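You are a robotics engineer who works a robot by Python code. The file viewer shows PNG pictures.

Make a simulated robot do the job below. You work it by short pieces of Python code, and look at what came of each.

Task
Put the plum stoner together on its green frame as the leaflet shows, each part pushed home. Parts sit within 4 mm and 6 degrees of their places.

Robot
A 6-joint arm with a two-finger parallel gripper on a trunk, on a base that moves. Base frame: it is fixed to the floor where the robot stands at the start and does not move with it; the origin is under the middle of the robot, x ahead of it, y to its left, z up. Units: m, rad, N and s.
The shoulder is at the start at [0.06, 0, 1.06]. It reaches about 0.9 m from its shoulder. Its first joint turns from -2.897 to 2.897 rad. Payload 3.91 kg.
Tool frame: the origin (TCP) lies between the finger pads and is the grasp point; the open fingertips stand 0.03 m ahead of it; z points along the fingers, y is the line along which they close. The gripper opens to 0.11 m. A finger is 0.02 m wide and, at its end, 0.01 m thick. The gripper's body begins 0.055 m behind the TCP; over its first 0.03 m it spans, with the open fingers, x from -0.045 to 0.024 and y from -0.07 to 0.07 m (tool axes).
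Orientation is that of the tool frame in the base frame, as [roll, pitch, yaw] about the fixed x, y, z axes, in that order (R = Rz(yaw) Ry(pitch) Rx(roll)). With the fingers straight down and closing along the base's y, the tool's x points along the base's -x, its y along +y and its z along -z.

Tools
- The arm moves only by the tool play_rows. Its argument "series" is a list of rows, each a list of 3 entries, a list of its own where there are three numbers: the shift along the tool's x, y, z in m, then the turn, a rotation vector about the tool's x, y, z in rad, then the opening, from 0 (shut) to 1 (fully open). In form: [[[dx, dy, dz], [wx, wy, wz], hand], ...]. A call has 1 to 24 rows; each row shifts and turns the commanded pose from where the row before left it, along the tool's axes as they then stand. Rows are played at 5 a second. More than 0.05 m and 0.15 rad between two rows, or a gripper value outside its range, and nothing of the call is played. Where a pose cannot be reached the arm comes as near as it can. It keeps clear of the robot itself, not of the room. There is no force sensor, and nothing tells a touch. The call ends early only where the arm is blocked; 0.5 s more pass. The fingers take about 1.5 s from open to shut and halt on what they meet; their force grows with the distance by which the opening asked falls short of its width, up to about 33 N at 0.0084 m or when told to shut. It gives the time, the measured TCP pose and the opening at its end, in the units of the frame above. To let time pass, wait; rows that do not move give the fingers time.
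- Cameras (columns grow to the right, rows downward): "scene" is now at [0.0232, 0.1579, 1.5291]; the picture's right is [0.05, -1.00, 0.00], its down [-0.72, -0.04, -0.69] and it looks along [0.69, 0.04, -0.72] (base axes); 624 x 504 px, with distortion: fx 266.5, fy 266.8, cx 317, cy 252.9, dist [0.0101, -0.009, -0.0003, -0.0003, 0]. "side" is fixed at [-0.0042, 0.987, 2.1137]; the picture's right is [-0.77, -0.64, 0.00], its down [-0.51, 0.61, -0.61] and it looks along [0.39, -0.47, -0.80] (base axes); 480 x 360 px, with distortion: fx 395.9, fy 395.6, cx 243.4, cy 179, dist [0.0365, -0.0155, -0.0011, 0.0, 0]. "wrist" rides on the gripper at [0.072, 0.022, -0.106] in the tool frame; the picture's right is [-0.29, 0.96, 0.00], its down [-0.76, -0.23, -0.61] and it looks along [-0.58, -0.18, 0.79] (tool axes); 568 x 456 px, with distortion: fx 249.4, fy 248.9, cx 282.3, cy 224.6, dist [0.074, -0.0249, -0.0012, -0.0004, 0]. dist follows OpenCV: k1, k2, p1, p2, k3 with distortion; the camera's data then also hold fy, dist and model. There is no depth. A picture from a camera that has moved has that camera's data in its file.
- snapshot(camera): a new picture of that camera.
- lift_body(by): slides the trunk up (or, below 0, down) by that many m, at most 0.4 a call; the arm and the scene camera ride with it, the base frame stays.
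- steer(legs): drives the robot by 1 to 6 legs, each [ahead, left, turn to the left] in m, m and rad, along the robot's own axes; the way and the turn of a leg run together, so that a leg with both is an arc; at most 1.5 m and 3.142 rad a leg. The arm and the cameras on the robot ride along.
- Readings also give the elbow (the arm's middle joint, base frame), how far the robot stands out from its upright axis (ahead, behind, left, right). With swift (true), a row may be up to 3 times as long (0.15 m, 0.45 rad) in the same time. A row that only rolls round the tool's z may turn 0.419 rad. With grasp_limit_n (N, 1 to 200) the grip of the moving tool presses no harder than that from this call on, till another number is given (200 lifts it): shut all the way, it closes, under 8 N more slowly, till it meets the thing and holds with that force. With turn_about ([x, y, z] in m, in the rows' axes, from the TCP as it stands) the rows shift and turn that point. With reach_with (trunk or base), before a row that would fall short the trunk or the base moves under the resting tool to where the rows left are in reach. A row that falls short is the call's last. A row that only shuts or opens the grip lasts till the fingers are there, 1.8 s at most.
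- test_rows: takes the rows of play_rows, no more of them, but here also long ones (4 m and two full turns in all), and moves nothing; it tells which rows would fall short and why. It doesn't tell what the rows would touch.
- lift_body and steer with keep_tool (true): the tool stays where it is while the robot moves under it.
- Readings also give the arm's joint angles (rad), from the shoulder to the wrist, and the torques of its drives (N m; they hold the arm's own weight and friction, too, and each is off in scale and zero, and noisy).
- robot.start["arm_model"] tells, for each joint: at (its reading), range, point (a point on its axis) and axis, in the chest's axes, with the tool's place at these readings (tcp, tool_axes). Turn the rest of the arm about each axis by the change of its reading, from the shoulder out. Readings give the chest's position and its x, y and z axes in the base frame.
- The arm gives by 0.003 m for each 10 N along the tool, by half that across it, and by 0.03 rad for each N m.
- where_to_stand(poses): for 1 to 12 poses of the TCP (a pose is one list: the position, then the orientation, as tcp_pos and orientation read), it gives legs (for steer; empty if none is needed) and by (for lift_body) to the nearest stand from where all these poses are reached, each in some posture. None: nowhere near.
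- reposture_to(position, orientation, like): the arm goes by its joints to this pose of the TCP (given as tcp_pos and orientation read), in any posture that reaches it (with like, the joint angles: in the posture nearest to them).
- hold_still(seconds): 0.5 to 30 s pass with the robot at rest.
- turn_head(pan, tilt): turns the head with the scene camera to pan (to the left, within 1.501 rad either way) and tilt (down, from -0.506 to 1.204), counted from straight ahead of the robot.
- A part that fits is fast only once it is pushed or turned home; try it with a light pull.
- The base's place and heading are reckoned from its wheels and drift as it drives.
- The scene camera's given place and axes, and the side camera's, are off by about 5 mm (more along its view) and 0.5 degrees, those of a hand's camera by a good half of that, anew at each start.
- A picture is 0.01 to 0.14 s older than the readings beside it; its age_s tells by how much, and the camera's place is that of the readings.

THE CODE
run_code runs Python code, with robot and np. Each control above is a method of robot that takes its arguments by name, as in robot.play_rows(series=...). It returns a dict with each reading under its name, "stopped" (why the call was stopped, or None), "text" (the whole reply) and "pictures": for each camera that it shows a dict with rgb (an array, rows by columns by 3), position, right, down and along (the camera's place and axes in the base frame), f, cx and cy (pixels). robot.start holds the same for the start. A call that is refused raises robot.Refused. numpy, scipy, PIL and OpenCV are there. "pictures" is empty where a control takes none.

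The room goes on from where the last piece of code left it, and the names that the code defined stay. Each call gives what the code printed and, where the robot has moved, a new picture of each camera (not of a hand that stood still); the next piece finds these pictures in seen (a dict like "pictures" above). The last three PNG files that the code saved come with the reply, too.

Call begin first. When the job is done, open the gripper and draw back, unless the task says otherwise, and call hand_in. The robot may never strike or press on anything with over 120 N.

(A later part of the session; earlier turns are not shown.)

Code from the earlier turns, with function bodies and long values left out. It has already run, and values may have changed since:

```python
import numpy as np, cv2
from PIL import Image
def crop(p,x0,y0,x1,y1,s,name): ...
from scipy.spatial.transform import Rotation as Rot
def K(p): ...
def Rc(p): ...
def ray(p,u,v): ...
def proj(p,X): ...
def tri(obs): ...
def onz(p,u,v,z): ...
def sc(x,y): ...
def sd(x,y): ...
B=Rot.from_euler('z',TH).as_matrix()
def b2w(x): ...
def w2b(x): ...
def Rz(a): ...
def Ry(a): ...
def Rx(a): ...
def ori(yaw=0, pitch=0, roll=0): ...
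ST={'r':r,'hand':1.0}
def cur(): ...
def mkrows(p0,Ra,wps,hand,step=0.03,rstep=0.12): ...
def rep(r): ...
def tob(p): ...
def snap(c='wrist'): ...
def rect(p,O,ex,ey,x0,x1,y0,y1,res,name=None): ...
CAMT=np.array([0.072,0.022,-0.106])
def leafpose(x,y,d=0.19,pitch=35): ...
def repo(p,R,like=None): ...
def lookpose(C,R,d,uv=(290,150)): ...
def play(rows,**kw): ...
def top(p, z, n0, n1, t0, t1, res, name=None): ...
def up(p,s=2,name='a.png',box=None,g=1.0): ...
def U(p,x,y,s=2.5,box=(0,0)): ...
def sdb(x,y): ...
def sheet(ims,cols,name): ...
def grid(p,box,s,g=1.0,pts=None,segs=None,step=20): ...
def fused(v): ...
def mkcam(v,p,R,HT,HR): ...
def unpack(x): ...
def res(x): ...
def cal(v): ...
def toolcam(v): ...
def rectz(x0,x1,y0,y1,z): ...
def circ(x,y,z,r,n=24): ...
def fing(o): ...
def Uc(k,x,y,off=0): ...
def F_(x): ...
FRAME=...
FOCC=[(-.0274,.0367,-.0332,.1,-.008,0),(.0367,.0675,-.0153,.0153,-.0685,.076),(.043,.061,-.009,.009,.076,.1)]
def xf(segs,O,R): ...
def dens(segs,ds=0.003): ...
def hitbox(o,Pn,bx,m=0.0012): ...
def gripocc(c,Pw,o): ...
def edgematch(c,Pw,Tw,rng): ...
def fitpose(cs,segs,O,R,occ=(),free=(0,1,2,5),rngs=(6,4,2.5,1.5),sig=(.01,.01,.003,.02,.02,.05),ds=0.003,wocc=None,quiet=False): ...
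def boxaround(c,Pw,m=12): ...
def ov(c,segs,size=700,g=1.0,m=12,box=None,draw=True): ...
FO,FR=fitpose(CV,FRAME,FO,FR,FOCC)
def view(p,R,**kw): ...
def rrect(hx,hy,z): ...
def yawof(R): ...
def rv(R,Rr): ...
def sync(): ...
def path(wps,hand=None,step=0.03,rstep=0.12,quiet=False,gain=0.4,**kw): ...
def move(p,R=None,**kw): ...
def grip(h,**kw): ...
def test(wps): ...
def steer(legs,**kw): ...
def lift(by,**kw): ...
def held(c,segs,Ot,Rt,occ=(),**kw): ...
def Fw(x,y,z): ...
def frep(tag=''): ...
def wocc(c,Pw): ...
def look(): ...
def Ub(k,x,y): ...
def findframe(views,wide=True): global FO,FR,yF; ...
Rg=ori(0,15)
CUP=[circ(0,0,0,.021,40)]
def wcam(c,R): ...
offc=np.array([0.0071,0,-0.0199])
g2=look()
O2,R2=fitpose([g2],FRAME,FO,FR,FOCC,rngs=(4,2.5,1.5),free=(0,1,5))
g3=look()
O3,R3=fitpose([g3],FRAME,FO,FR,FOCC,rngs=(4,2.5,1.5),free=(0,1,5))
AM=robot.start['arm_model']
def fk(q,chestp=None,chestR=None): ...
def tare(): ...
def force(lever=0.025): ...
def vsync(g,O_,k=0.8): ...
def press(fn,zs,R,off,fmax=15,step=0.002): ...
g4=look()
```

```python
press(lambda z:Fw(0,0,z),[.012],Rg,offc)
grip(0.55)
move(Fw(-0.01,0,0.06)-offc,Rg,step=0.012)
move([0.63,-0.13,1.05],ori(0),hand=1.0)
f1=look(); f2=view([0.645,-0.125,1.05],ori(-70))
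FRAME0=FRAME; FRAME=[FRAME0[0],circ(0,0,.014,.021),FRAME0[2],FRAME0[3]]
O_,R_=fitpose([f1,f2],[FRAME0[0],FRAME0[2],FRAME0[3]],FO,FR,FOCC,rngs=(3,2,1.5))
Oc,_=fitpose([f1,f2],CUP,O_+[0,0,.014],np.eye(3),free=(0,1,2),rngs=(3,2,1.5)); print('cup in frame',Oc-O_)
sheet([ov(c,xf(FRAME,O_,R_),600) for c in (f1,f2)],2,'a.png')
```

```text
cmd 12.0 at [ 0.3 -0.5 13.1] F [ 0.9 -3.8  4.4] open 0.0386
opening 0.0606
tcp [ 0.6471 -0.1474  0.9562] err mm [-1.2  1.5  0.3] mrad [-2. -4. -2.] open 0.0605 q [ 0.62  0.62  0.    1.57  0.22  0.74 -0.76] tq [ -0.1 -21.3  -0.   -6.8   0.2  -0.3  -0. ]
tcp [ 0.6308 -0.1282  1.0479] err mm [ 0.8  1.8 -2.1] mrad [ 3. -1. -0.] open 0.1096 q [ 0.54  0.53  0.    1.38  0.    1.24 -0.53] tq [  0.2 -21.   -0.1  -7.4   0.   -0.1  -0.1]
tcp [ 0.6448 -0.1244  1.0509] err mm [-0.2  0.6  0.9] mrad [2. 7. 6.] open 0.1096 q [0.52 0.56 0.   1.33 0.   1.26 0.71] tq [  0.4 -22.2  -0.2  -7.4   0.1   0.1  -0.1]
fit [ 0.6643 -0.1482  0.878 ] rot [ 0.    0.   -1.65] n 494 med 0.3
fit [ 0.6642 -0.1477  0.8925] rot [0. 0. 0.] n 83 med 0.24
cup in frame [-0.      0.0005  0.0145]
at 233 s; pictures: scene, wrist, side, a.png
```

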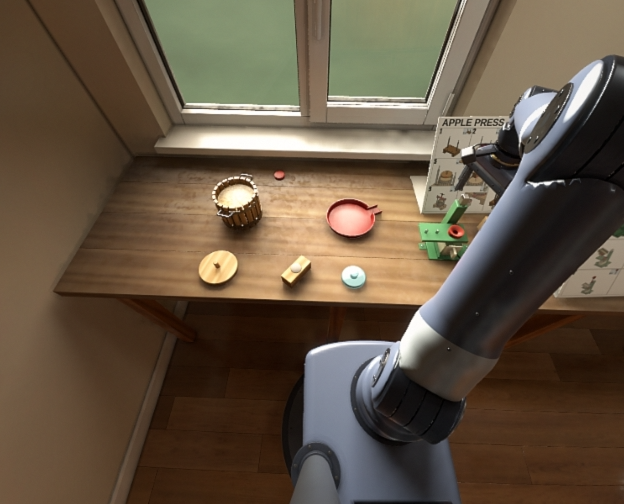

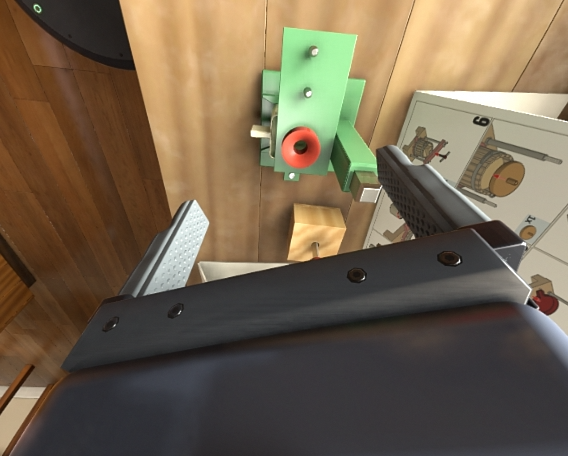

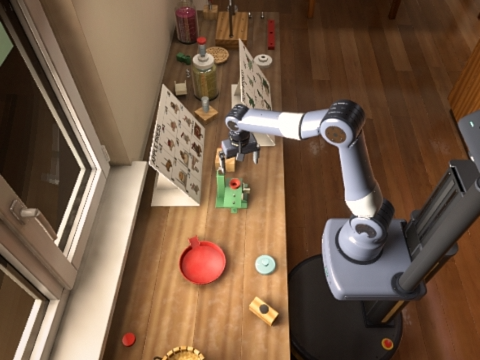

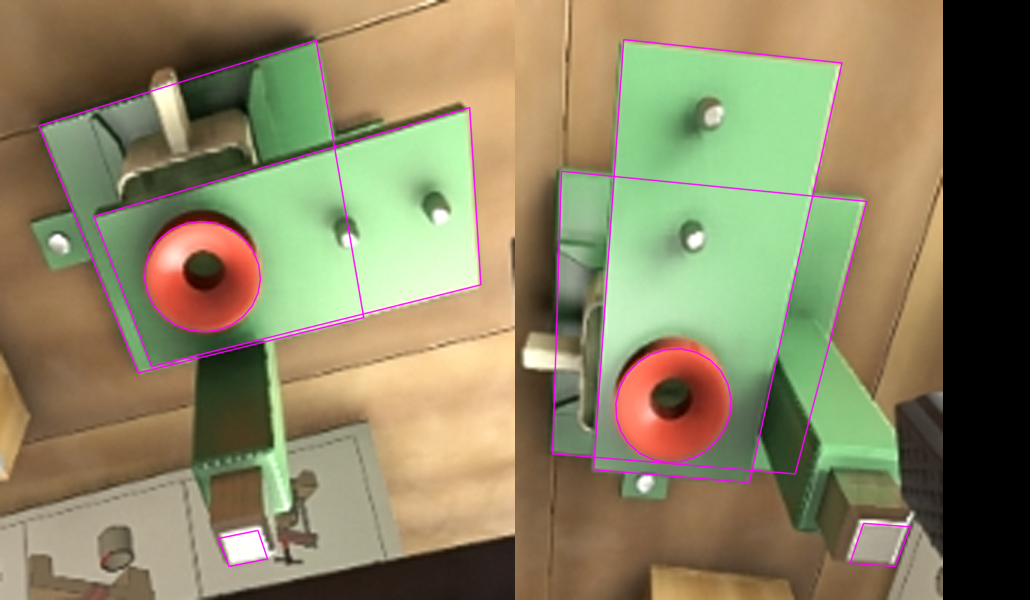

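```python
move([0.58,0.10,1.17],ori(0))
lift(0.08)
steer([[-0.05,0,-0.010],[0,-1.13,0]])
r=robot.turn_head(pan=0.0,tilt=1.1)
```

```text
tcp [0.5804 0.0986 1.1698] err mm [ 0.4 -1.4 -0.2] mrad [ 2. -3. -0.] open 0.1096 q [ 0.03  0.13  0.    1.51  0.    1.5  -0.02] tq [  0.6 -11.4   0.   -8.4   0.    0.   -0.1]
chest [0.1694 0.1064 1.1415] stop None tcp [0.5801 0.0988 1.2501]
robot n,t [ 0.1215 -1.0143] hd 0.020000000000000018 stop None tcp [ 0.5317 -1.0188  1.2508]
at 245 s; pictures: scene, wrist, side
```

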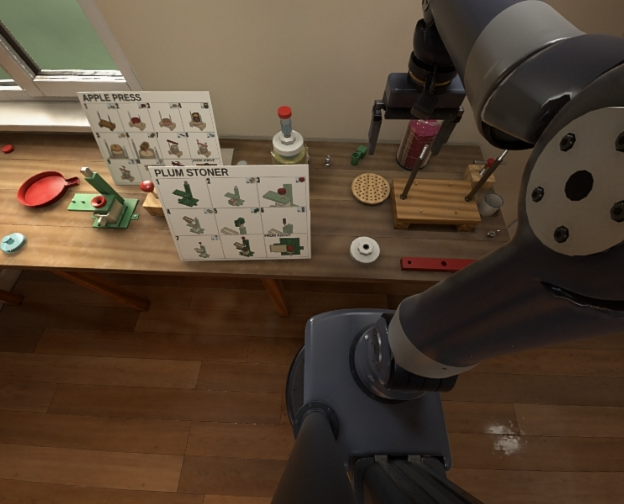

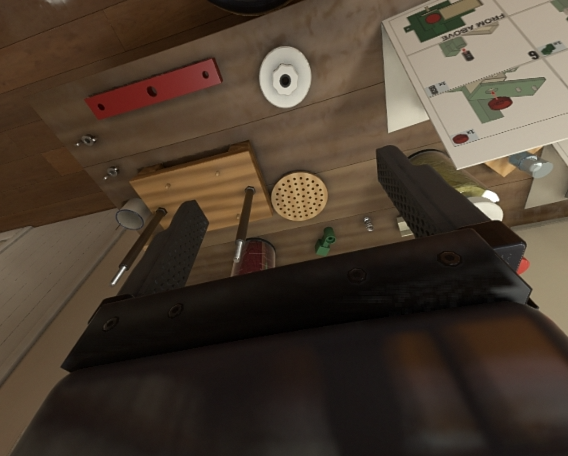

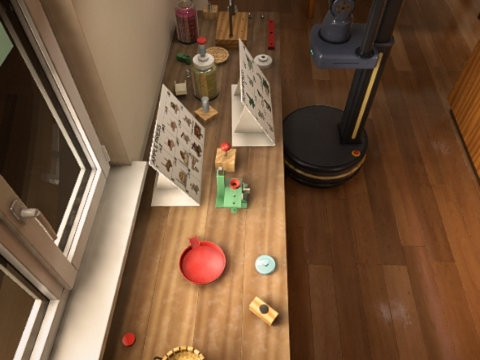

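```python
s1=snap('scene'); w=look()
print('leg',onz(s1,283,316,0.0),'edge',onz(s1,200,273,.8),onz(s1,330,278,.8),onz(s1,420,281,.8))
print('rod top',tri([(s1,429,146),(w,236,260)]),'rod base',tri([(s1,405,196),(w,250,189)]))
print('leaf tr',tri([(s1,309.5,165),(w,456,169)]),'leaf br',tri([(s1,310,259),(w,381,21)]))
print('spring',tri([(s1,327.5,161),(w,369,224)]),'disc',tri([(s1,370,188),(w,299.5,196)]))
print('shelf front',onz(s1,350,309,0.975), w2b(ST['r']['chest position']))
up(s1,2,'a.png',None,1.5)
```

```text
leg [ 0.5055 -0.652   0.    ] edge [ 0.4451 -0.4822  0.8   ] [ 0.436  -0.8971  0.8   ] [ 0.4314 -1.1805  0.8   ]
rod top (array([ 0.7132, -1.1517,  1.0761]), [[-0.6, 0.1], [-0.9, 0.4]]) rod base (array([ 0.6881, -1.1369,  0.8979]), [[-0.3, -0.1], [-0.5, 0.0]])
leaf tr (array([ 0.6524, -0.8315,  1.063 ]), [[-0.1, -0.2], [-0.3, -0.3]]) leaf br (array([ 0.5033, -0.833 ,  0.7936]), [[0.5, 0.4], [1.1, 0.4]])
spring (array([ 0.9295, -0.8881,  0.8097]), [[-0.0, -0.0], [-0.0, -0.0]]) disc (array([ 0.7787, -1.0453,  0.8269]), [[0.6, 0.4], [1.0, 0.3]])
shelf front [ 0.29   -0.9357  0.975 ] [ 0.1202 -1.0147  1.1428]
at 246 s; pictures: scene, wrist, side, a.png
```

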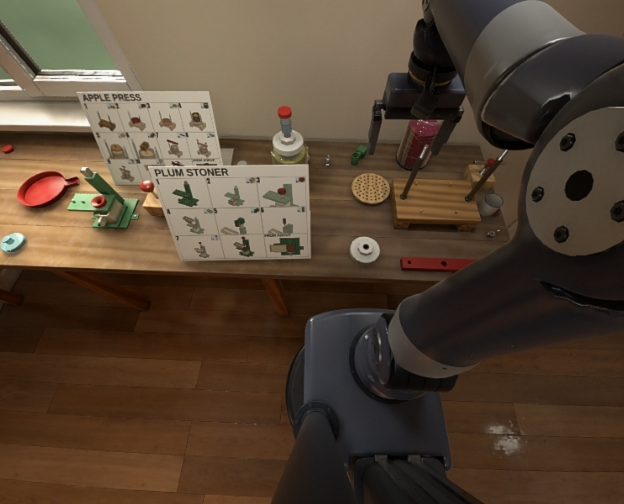

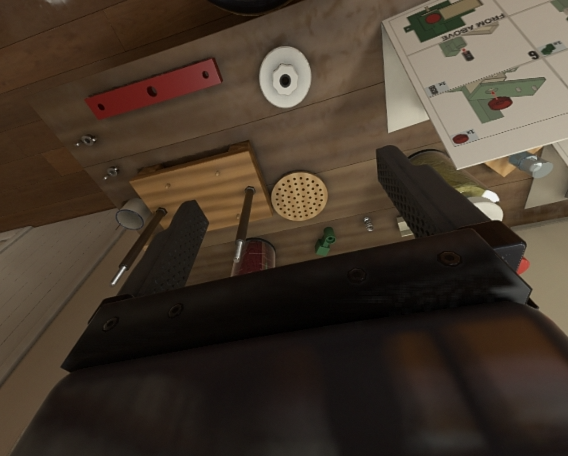

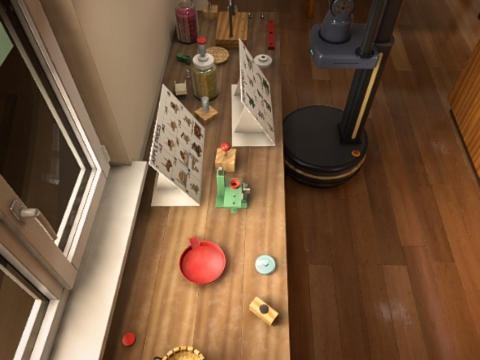

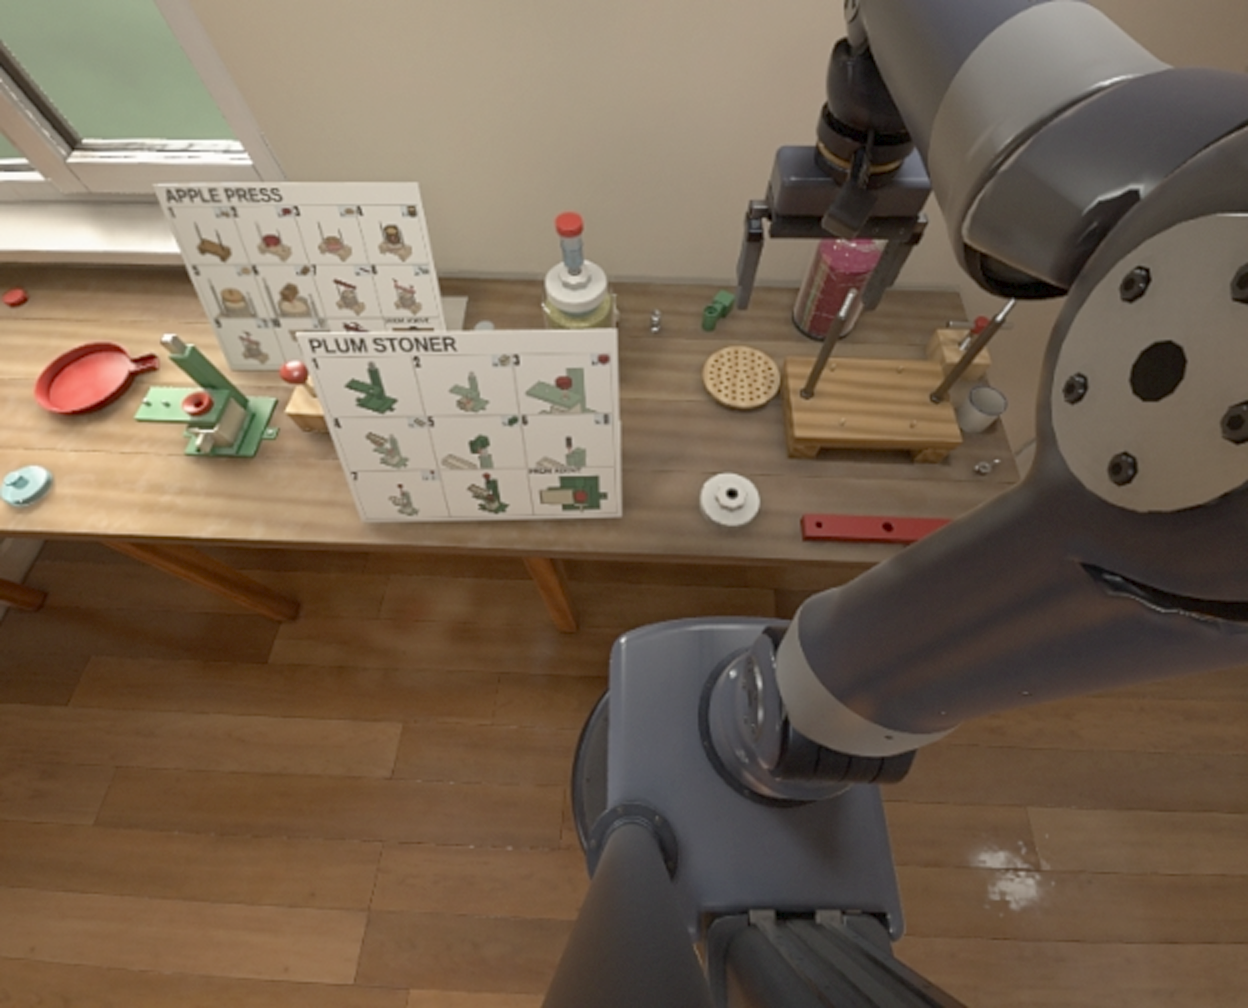

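```python
steer([[0.0,-0.025,-0.02],[0.17,0,0]])
k1=view([0.86,-0.95,1.18],ori(0))
k2=view([0.90,-0.92,1.18],ori(60))
up(k1,2.5,'a.png',(0,0,568,300),1.3); up(k2,2.5,'b.png',(0,0,568,300),1.3)
```

```text
robot n,t [ 0.2919 -1.0466] hd -0.0010000000000000009 stop None tcp [ 0.7034 -1.0507  1.2502]
tcp [ 0.8603 -0.9502  1.1824] err mm [ 0.3 -0.2  2.4] mrad [-2.  1. -0.] open 0.1096 q [-0.18  0.61  0.    1.08 -0.    1.45  0.18] tq [  0.1 -23.4  -0.3  -7.9   0.    0.   -0.1]
tcp [ 0.8984 -0.9198  1.1809] err mm [-1.6  0.2  0.9] mrad [-3. -0.  0.] open 0.1096 q [-0.22  0.74  0.    0.87 -0.    1.52 -0.83] tq [  0.5 -25.3   0.2  -8.5   0.   -0.1  -0. ]
at 254 s; pictures: scene, wrist, side, a.png, b.png
```

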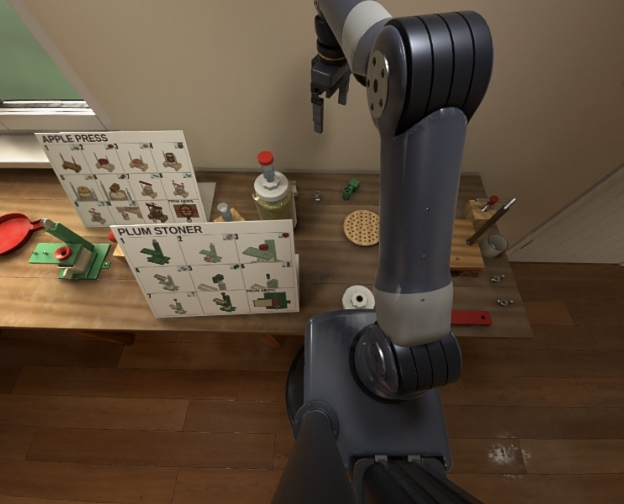

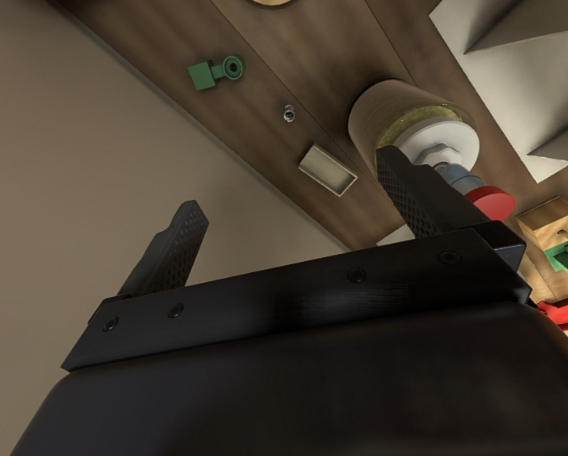

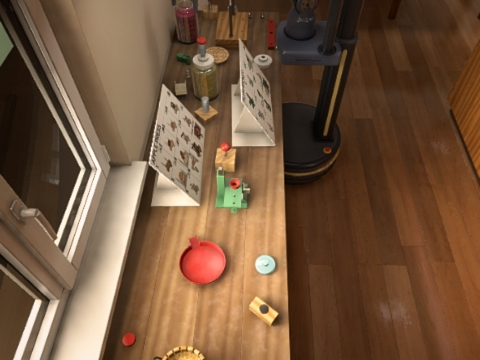

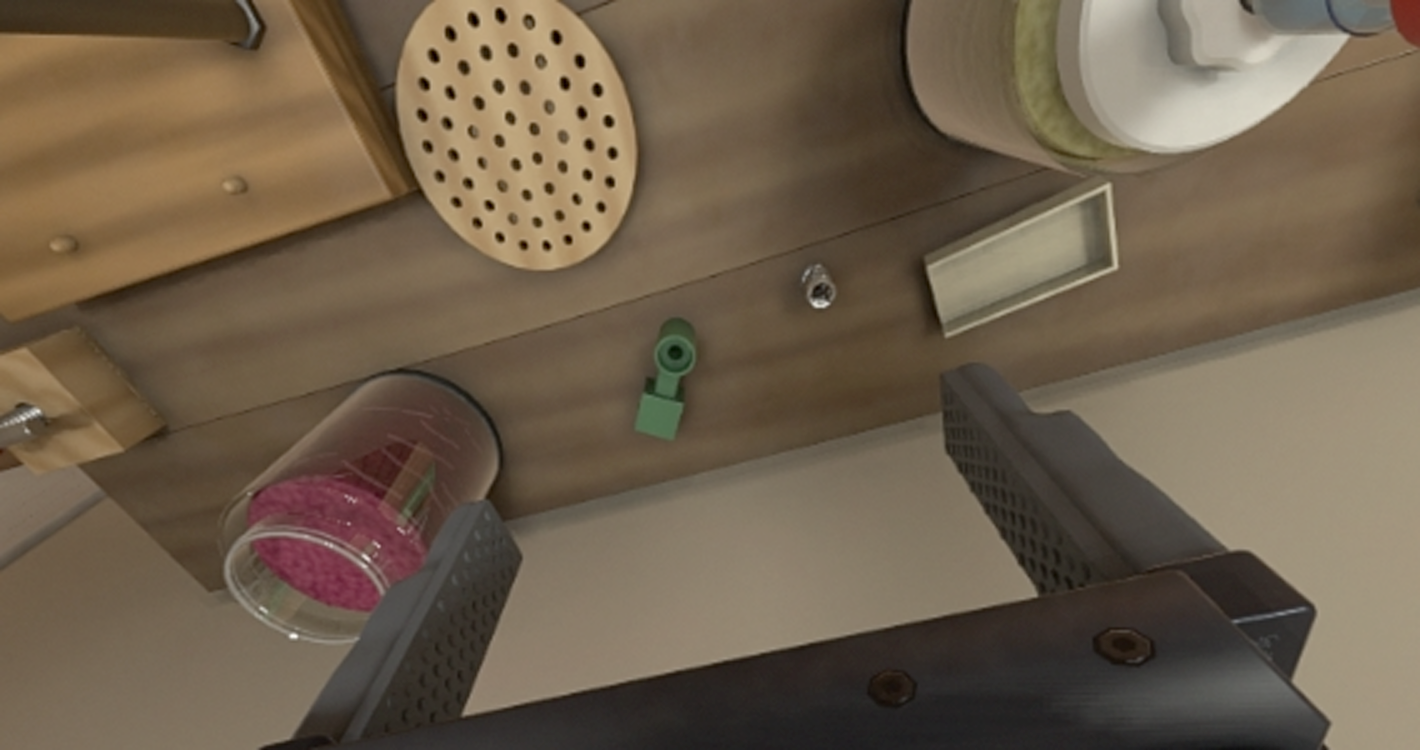

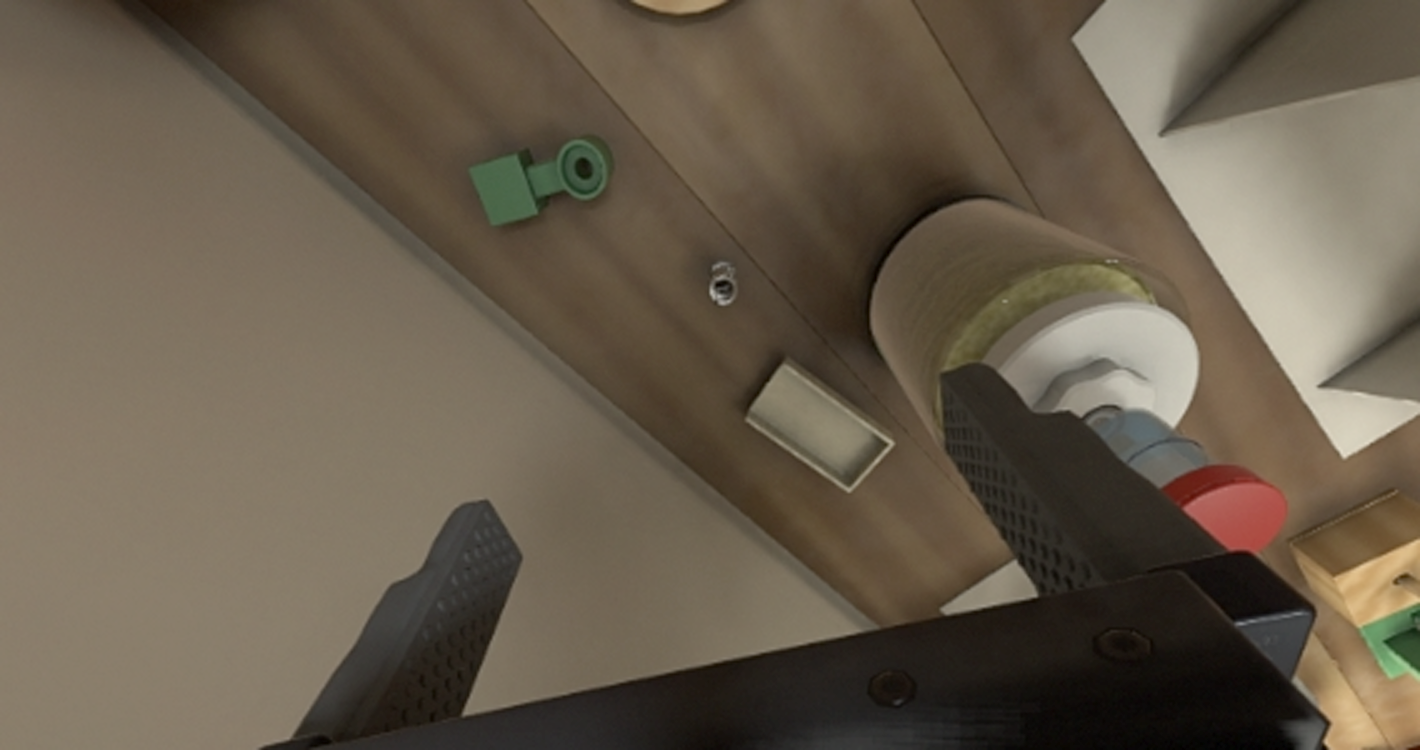

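```python
for n,a,b in [('hi near',(1112,180),(896,444)),('hi far',(1118,268),(849,492)),('lo near',(925,266),(786,359)),('lo far',(945,337),(746,417)),('spring top',(821,293),(723,290)),('head cyl',(676,354),(583,168)),('head blk',(659,415),(504,190))]:
    print(n,*tri([U(k1,*a),U(k2,*b)]))
print('wall',onz(*U(k1,520,520),.8),onz(*U(k1,1400,294),.8),onz(*U(k2,300,145),.8),onz(*U(k2,860,607),.8))
s1=snap('scene'); print('cap',tri([(s1,265,156),U(k2,1234,520)]))
test([([0.92,-0.95,1.02],ori(90)),([0.93,-0.93,0.98],ori(90,15))])
k3=view([0.92,-0.95,1.02],ori(90))
k4=view([0.93,-0.94,0.97],ori(90,15))
up(k3,2.5,'a.png',(0,0,568,300),1.3); up(k4,2.5,'b.png',(0,0,568,300),1.3)
```

```text
hi near [ 0.9081 -0.716   0.8469] [[0.3, 0.2], [-0.0, -0.3]]
hi far [ 0.9598 -0.7086  0.8476] [[-0.0, -0.0], [0.0, 0.0]]
lo near [ 0.9237 -0.8218  0.8363] [[-0.5, -0.2], [0.1, 0.5]]
lo far [ 0.9741 -0.812   0.8375] [[-0.3, -0.2], [0.0, 0.3]]
spring top [ 0.9206 -0.8883  0.8356] [[0.3, 0.1], [-0.0, -0.3]]
head cyl [ 0.9303 -0.9963  0.8345] [[-0.1, -0.0], [0.0, 0.2]]
head blk [ 0.9767 -1.0265  0.8207] [[0.1, 0.0], [-0.0, -0.1]]
wall [ 1.0464 -1.1902  0.8   ] [ 1.0578 -0.4961  0.8   ] [ 1.0508 -1.1332  0.8   ] [ 1.0524 -0.5633  0.8   ]
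cap (array([ 0.8132, -0.7574,  1.1043]), [[0.5, 0.6], [0.4, 2.2]])
every row is in reach
tcp [ 0.9204 -0.9506  1.0183] err mm [ 0.4 -0.6 -1.7] mrad [2. 1. 2.] open 0.1096 q [-0.16  0.93  0.    1.03  0.    1.17 -1.42] tq [  0.2 -29.4  -0.2  -6.9   0.    0.   -0. ]
tcp [ 0.9299 -0.9402  0.97  ] err mm [-0.1 -0.2  0. ] mrad [ 3. -3.  2.] open 0.1096 q [-0.08  1.03  0.    1.04  0.3   1.07 -1.64] tq [  0.3 -30.9  -0.2  -6.4   0.3  -0.1  -0.1]
at 257 s; pictures: scene, wrist, side, a.png, b.png
```

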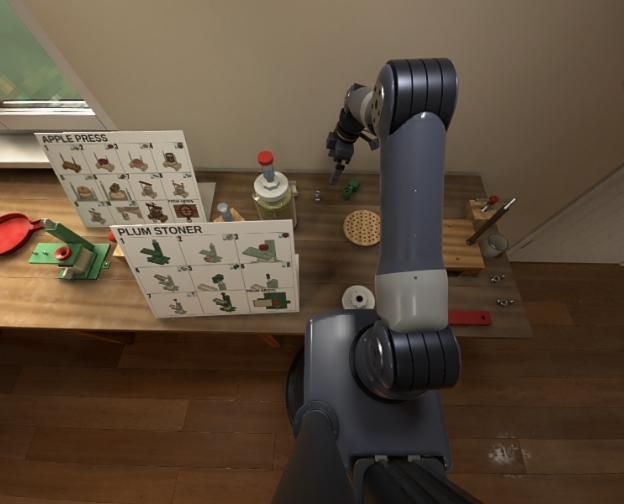

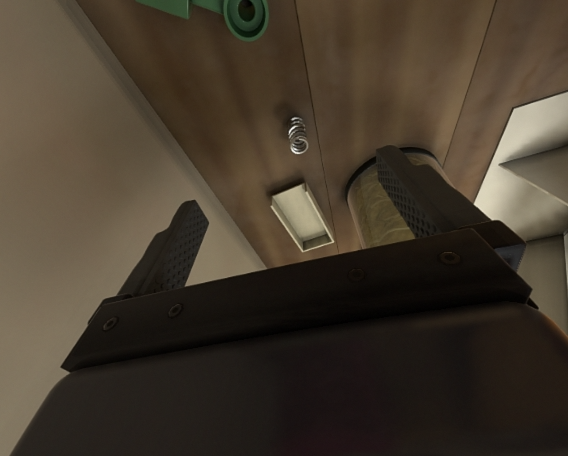

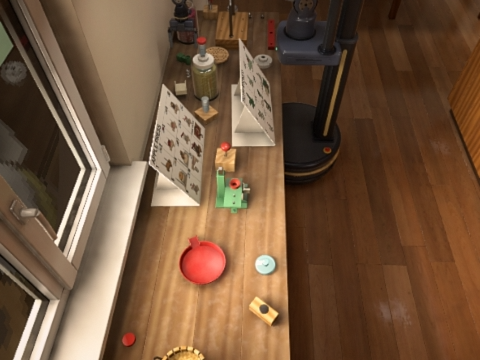

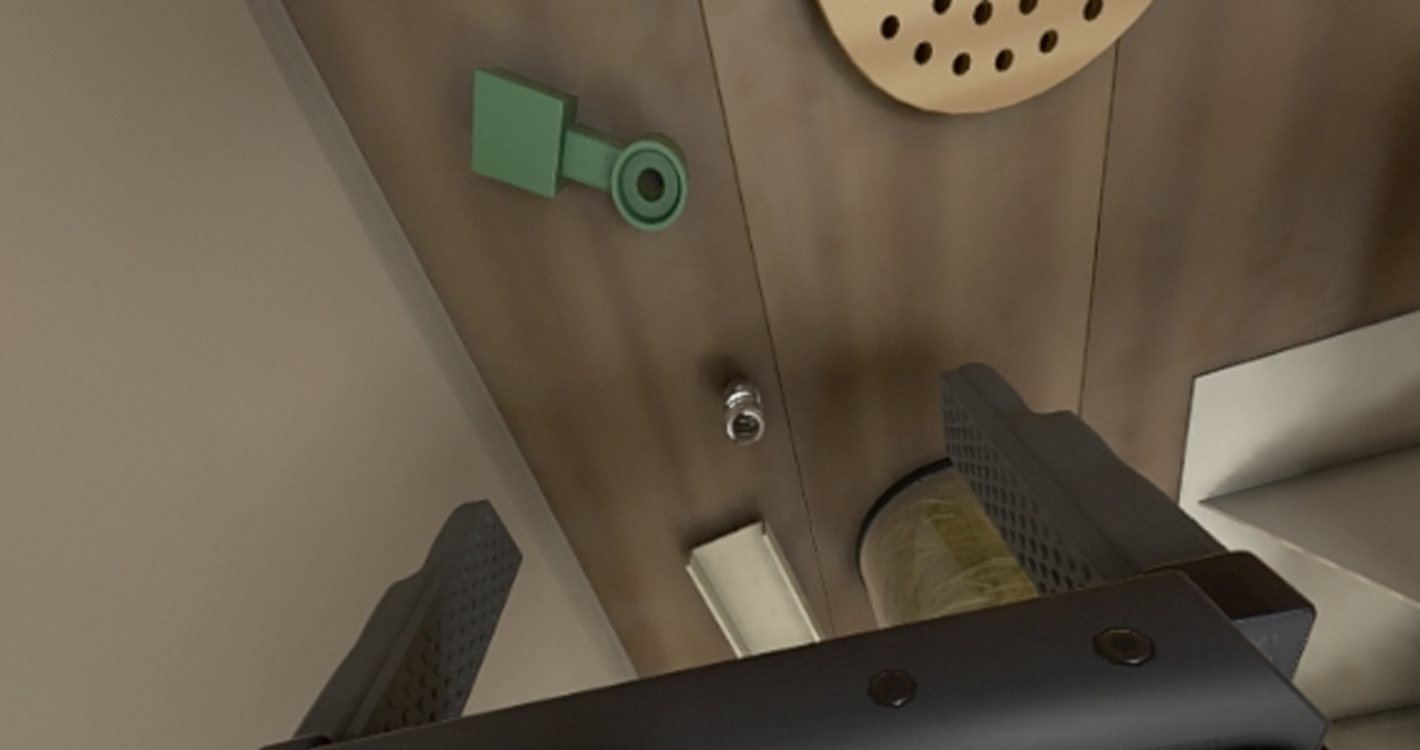

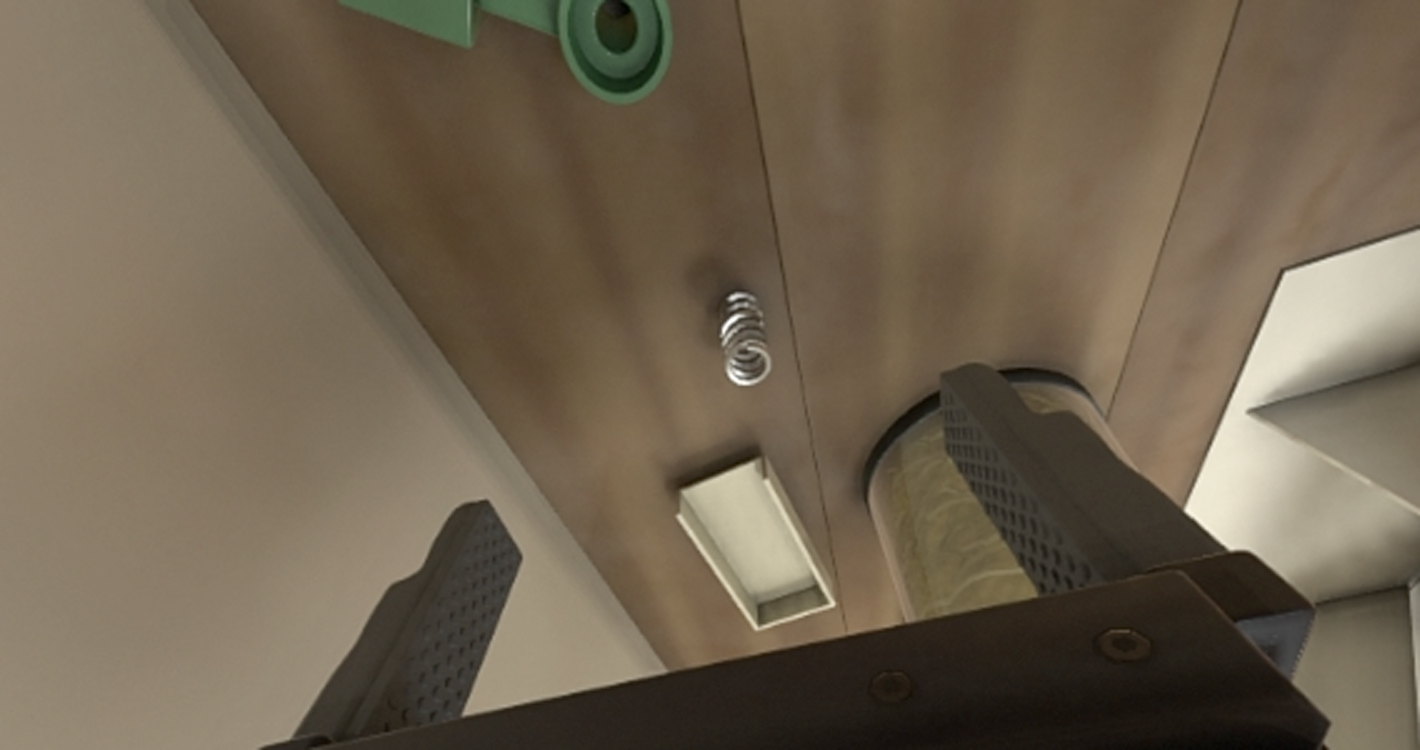

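```python
CH={}
for n,o in [('hi near',[U(k1,1112,180),U(k2,896,444),U(k4,835,605)]),('hi far',[U(k1,1118,268),U(k2,849,492),U(k4,756,631)]),('lo near',[U(k1,925,266),U(k2,786,359),U(k3,769,534),U(k4,770,479)]),('lo far',[U(k1,945,337),U(k2,746,417),U(k3,686,568),U(k4,676,514)]),
 ('floor lo near',[U(k3,765,519),U(k4,764,455),U(k1,923,258)]),('floor lo far',[U(k3,690,550),U(k4,681,488)]),('spring top',[U(k1,821,293),U(k2,723,290),U(k3,745,425),U(k4,748,364)])]:
    CH[n],e=tri(o); print(n,CH[n],e)
JO,_=fitpose([k2,k3,k4],[circ(0,0,0,.058,60)],[0.815,-0.76,0.801],np.eye(3),free=(0,1),rngs=(6,4,2),occ=[(-.04,.04,-.04,.04,0.001,.2)])
sheet([ov(c,[circ(JO[0],JO[1],z,.058) for z in (.8,.96)]+[circ(JO[0],JO[1],1.005,.048),circ(JO[0],JO[1],1.104,.02)],500,1.3) for c in (k1,k2,k4)],3,'a.png')
```

```text
hi near [ 0.9071 -0.7188  0.8523] [[0.2, 0.6], [0.2, -0.2], [0.1, -0.2]]
hi far [ 0.9573 -0.7125  0.8548] [[-0.3, 0.3], [0.4, -0.0], [-0.2, -0.0]]
lo near [ 0.9234 -0.8226  0.84  ] [[-0.5, 0.2], [0.1, 0.8], [0.4, -0.3], [0.1, -0.2]]
lo far [ 0.9749 -0.8116  0.8372] [[-0.1, 0.2], [-0.1, 0.7], [0.9, -0.7], [-0.2, 0.2]]
floor lo near [ 0.9251 -0.8173  0.8172] [[0.5, -0.0], [-0.3, -0.1], [0.1, 0.2]]
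floor lo far [ 0.9739 -0.8076  0.8155] [[1.0, -0.3], [-1.2, 0.4]]
spring top [ 0.9196 -0.8891  0.8405] [[0.1, 0.4], [0.1, -0.4], [0.6, 0.4], [-0.6, -0.5]]
fit [ 0.8176 -0.7567  0.801 ] rot [0. 0. 0.] n 140 med 0.54
at 257 s; pictures: a.png
```

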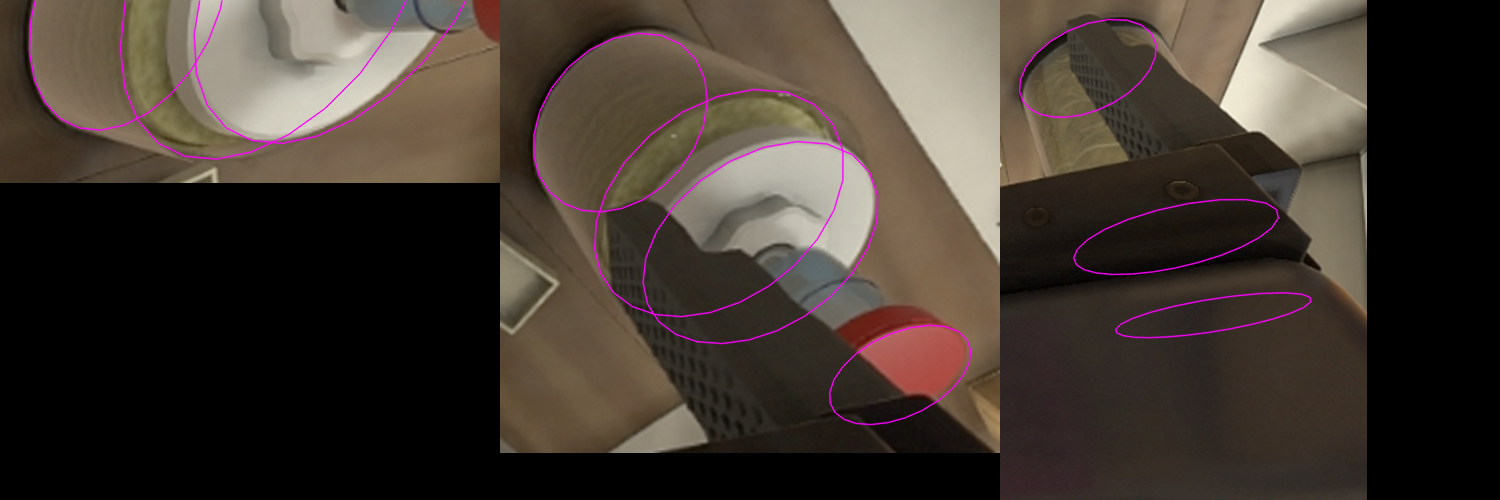

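```python
lo=(CH['lo near']+CH['lo far'])/2; hi=(CH['hi near']+CH['hi far'])/2
a=hi-lo; a[2]=0; a/=np.linalg.norm(a); ya=np.degrees(np.arctan2(a[1],a[0])); print(lo,hi,ya)
Rk=ori(ya,33); tipk=lo+a*0.030; tipk[2]=0.821; pk=tipk-0.03*Rk[:,2]
def gpts(o):
    L=[[x,y,z] for x in np.linspace(-.045,.024,6) for y in np.linspace(-.07,.07,9) for z in(-.055,-.07,-.085)]
    L+=[[x,s*(o/2+.01+(.01 if z<.01 else 0)),z] for x in(-.01,.01) for s in(1,-1) for z in np.linspace(-.055,.03,8)]
    L+=[CAMT+[x,y,z] for x in(-.022,.022) for y in(-.022,.022) for z in(-.022,.022)]
    L+=[[.05*np.cos(t),.05*np.sin(t),z] for t in np.linspace(0,6.28,12) for z in np.linspace(-.1,-.25,6)]
    return np.array(L,float)
def cyl(Pw,c,r,z0,z1):
    d=np.linalg.norm(Pw[:,:2]-c[:2],axis=1)-r; e=np.maximum(z0-Pw[:,2],Pw[:,2]-z1); return np.where((d<0)&(e<0),np.maximum(d,e),np.hypot(np.maximum(d,0),np.maximum(e,0))).min()
SP=CH['spring top']
def clear(p,R,o):
    Pw=p+gpts(o)@R.T
    return dict(jar=round(min(cyl(Pw,JO,.059,.8,.97),cyl(Pw,JO,.049,.8,1.01),cyl(Pw,JO,.021,.8,1.105)),3),wall=round(1.052-Pw[:,0].max(),3),spring=round(cyl(Pw,SP,.009,.8,.842),3),table=round(Pw[:,2].min()-.8,3))
for dz,ds in [(0.10,-0.06),(0.05,-0.01),(0,0)]: print(pk+[0,0,dz]+a*ds,clear(pk+[0,0,dz]+a*ds,Rk,.072))
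test([(pk+[0,0,.1]-a*.06,Rk),(pk+[0,0,.05]-a*.01,Rk),(pk,Rk)])
move(pk+[0,0,.1]-a*.06,Rk,hand=0.66,step=0.02)
move(pk+[0,0,.05]-a*.015,Rk,step=0.012)
k5=look()
CHW=[np.array([CH['lo near'],CH['hi near'],CH['hi far'],CH['lo far']])]
O_,R_=fitpose([k5],[CHW[0]-lo],lo,np.eye(3),free=(0,1,5),rngs=(3,2,1.5))
Image.fromarray(grid(k5,(130,60,450,280),4,1.3,segs=CHW)).save('a.png')
```

```text
[ 0.9491 -0.8171  0.8386] [ 0.9322 -0.7156  0.8535] 99.48424158460847
[ 0.9568 -0.8628  0.9462] {'jar': np.float64(0.068), 'wall': np.float64(0.015), 'spring': np.float64(0.076), 'table': np.float64(0.116)}
[ 0.9485 -0.8135  0.8962] {'jar': np.float64(0.027), 'wall': np.float64(0.023), 'spring': np.float64(0.071), 'table': np.float64(0.066)}
[ 0.9469 -0.8036  0.8462] {'jar': np.float64(0.019), 'wall': np.float64(0.025), 'spring': np.float64(0.043), 'table': np.float64(0.016)}
every row is in reach
tcp [ 0.957  -0.8633  0.9452] err mm [ 0.2 -0.4 -1. ] mrad [ 4. -1. -0.] open 0.0745 q [-0.11  1.24  0.    0.78  0.62  1.23 -1.87] tq [  0.1 -32.6   0.1  -7.6   0.5   0.1  -0. ]
tcp [ 0.9502 -0.8183  0.8957] err mm [ 0.9  0.2 -0.5] mrad [ 2. -0.  1.] open 0.0726 q [-0.18  1.33  0.    0.75  0.65  1.14 -1.86] tq [  0.1 -34.4  -0.1  -6.4   0.5   0.   -0.1]
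fit [ 0.9507 -0.8154  0.8386] rot [0.   0.   1.32] n 88 med 0.24
at 261 s; pictures: scene, wrist, side, a.png
```

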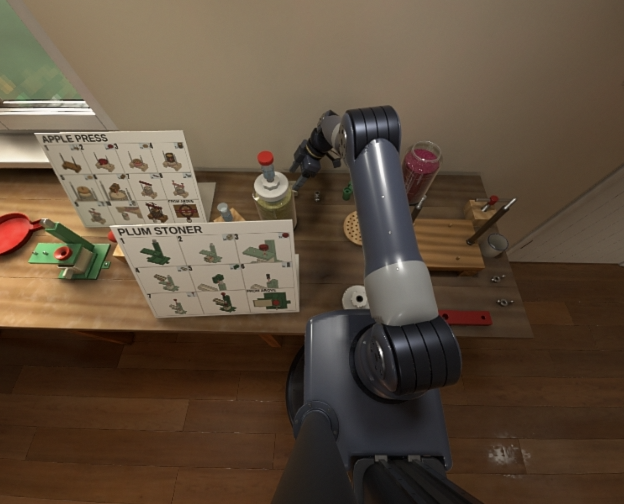

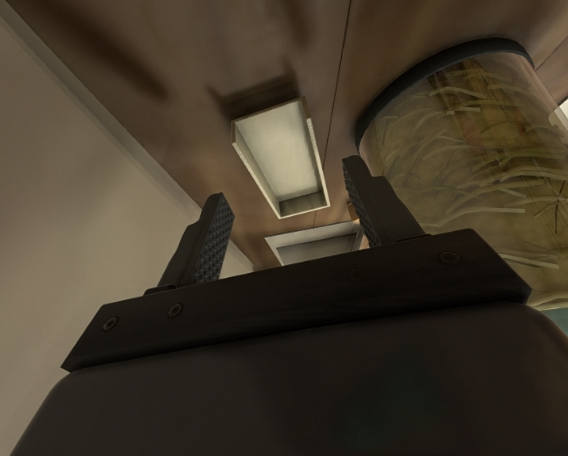

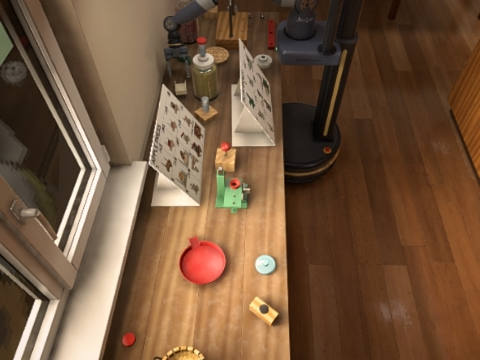

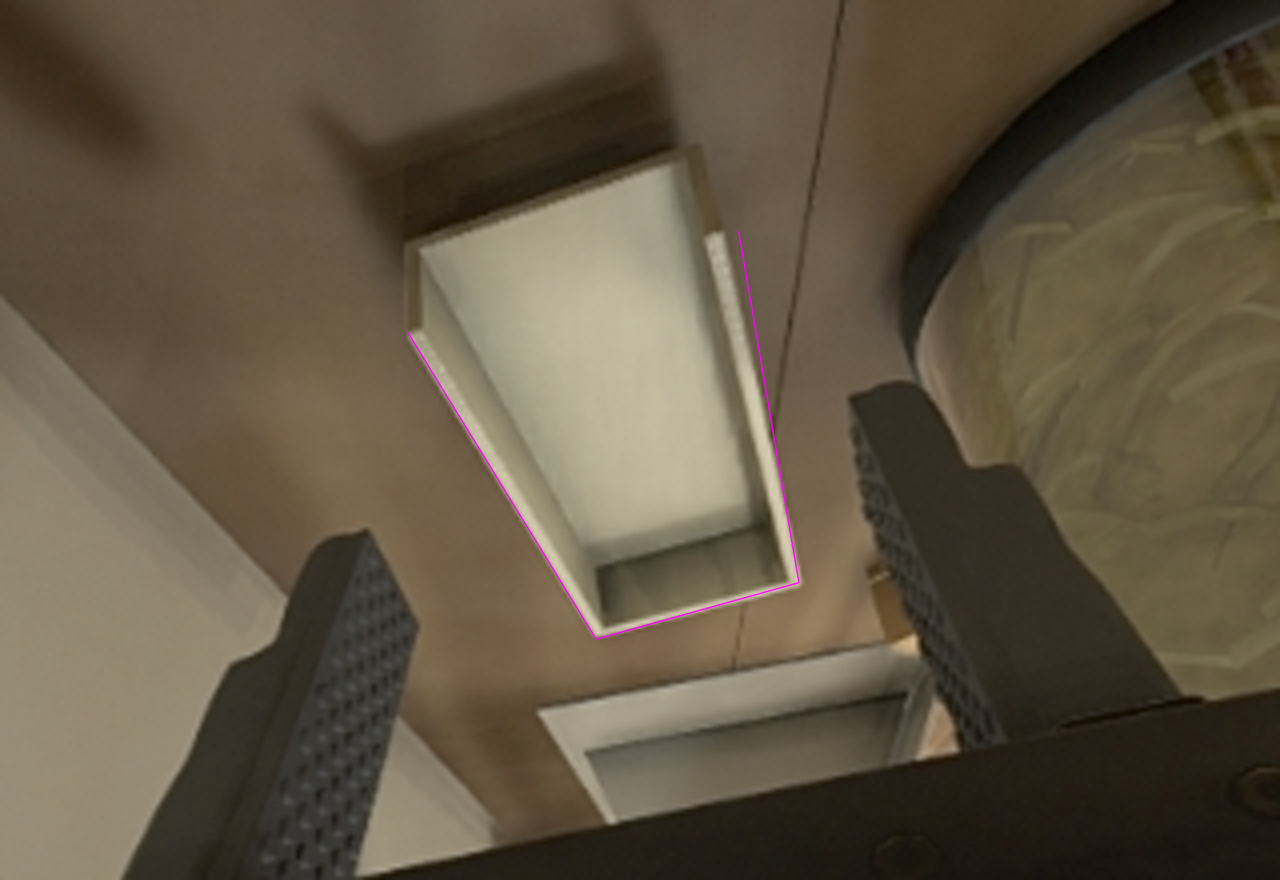

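```python
pk=pk+[0.001,0,0]; Rk=ori(ya+0.7,33)
move(pk+[0,0,.025]-a*.005,Rk,step=0.008)
move(pk,Rk,step=0.008)
k6=look()
grip(0,grasp_limit_n=22)
k7=look()
move(pk+[0,0,.04],Rk,step=0.008)
k8=look()
sheet([grid(k,(150,60,420,280),2.2,1.3) for k in (k6,k7,k8)],3,'a.png')
```

```text
tcp [ 0.9487 -0.8093  0.8727] err mm [-0.1 -0.7  1.5] mrad [ 1. -0. -3.] open 0.0726 q [-0.19  1.38  0.    0.73  0.65  1.12 -1.87] tq [  0.4 -33.6  -0.1  -6.4   0.6   0.1  -0.1]
tcp [ 0.9472 -0.8025  0.8456] err mm [-0.7  1.1 -0.6] mrad [ 1. -0. -3.] open 0.0726 q [-0.2   1.43  0.    0.7   0.66  1.1  -1.88] tq [  0.3 -33.7  -0.1  -6.7   0.5   0.1  -0.1]
opening 0.0517
tcp [ 0.9459 -0.804   0.8857] err mm [-2.  -0.4 -0.5] mrad [-3.  6. -4.] open 0.0517 q [-0.2   1.35  0.    0.74  0.64  1.13 -1.84] tq [ -0.3 -33.6  -0.   -6.9   0.6   0.2  -0. ]
at 269 s; pictures: scene, wrist, side, a.png
```

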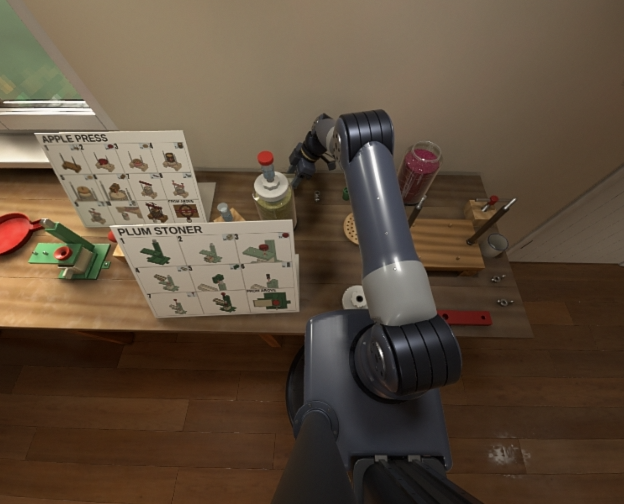

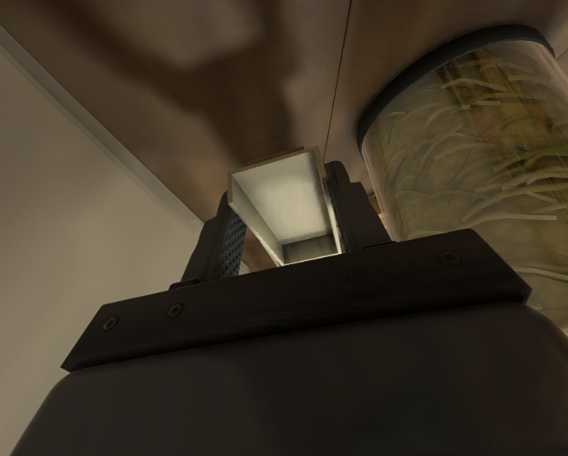

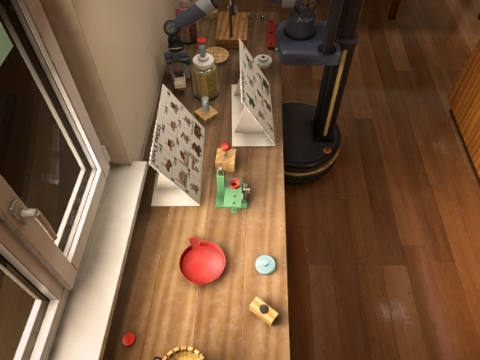

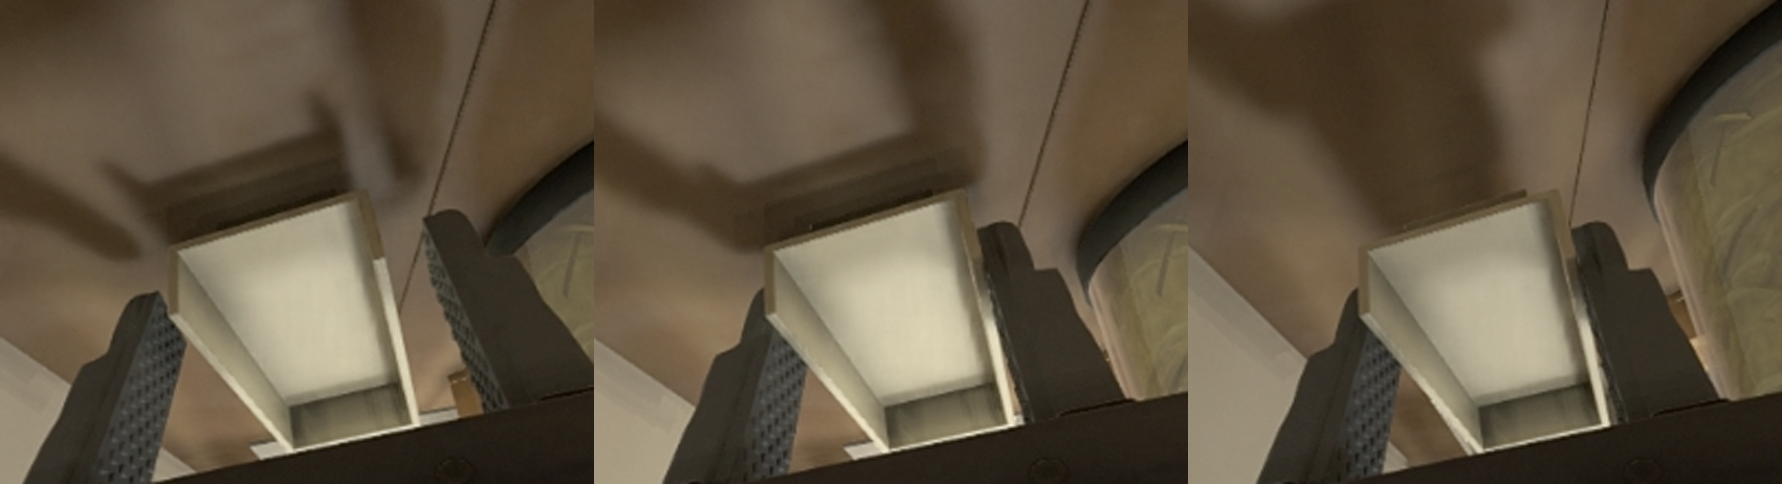

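```python
path([(pk+[0,0,.09]-a*0.01,Rk),(pk+[-0.01,-0.09,.12],Rk),([0.92,-0.93,1.05],Rk)],step=0.015)
Rk2=ori(90,33)
path([([0.86,-0.93,1.20],Rk2),([0.70,-0.93,1.24],Rk2)],step=0.025)
steer([[-0.17,0,0]])
steer([[0,0.86,0]])
```

```text
tcp [ 0.9218 -0.9299  1.0507] err mm [1.8 0.1 0.7] mrad [-3.  6.  5.] open 0.0517 q [-0.    0.98  0.    0.95  0.57  1.37 -1.92] tq [  0.1 -29.7  -0.1  -7.7   0.7   0.3  -0.1]
tcp [ 0.6982 -0.9286  1.242 ] err mm [-1.8  1.4  2. ] mrad [-3. -6.  5.] open 0.0517 q [ 0.    0.14  0.    1.62  0.58  1.41 -1.68] tq [  0.1 -11.6  -0.2  -8.1   0.6   0.   -0.1]
robot n,t [ 0.1241 -1.0411] hd -0.0030000000000000027 stop None tcp [ 0.5295 -0.9295  1.242 ]
robot n,t [ 0.1231 -0.1855] hd 0.0020000000000000018 stop None tcp [ 0.5322 -0.072   1.2411]
at 283 s; pictures: scene, wrist, side
```

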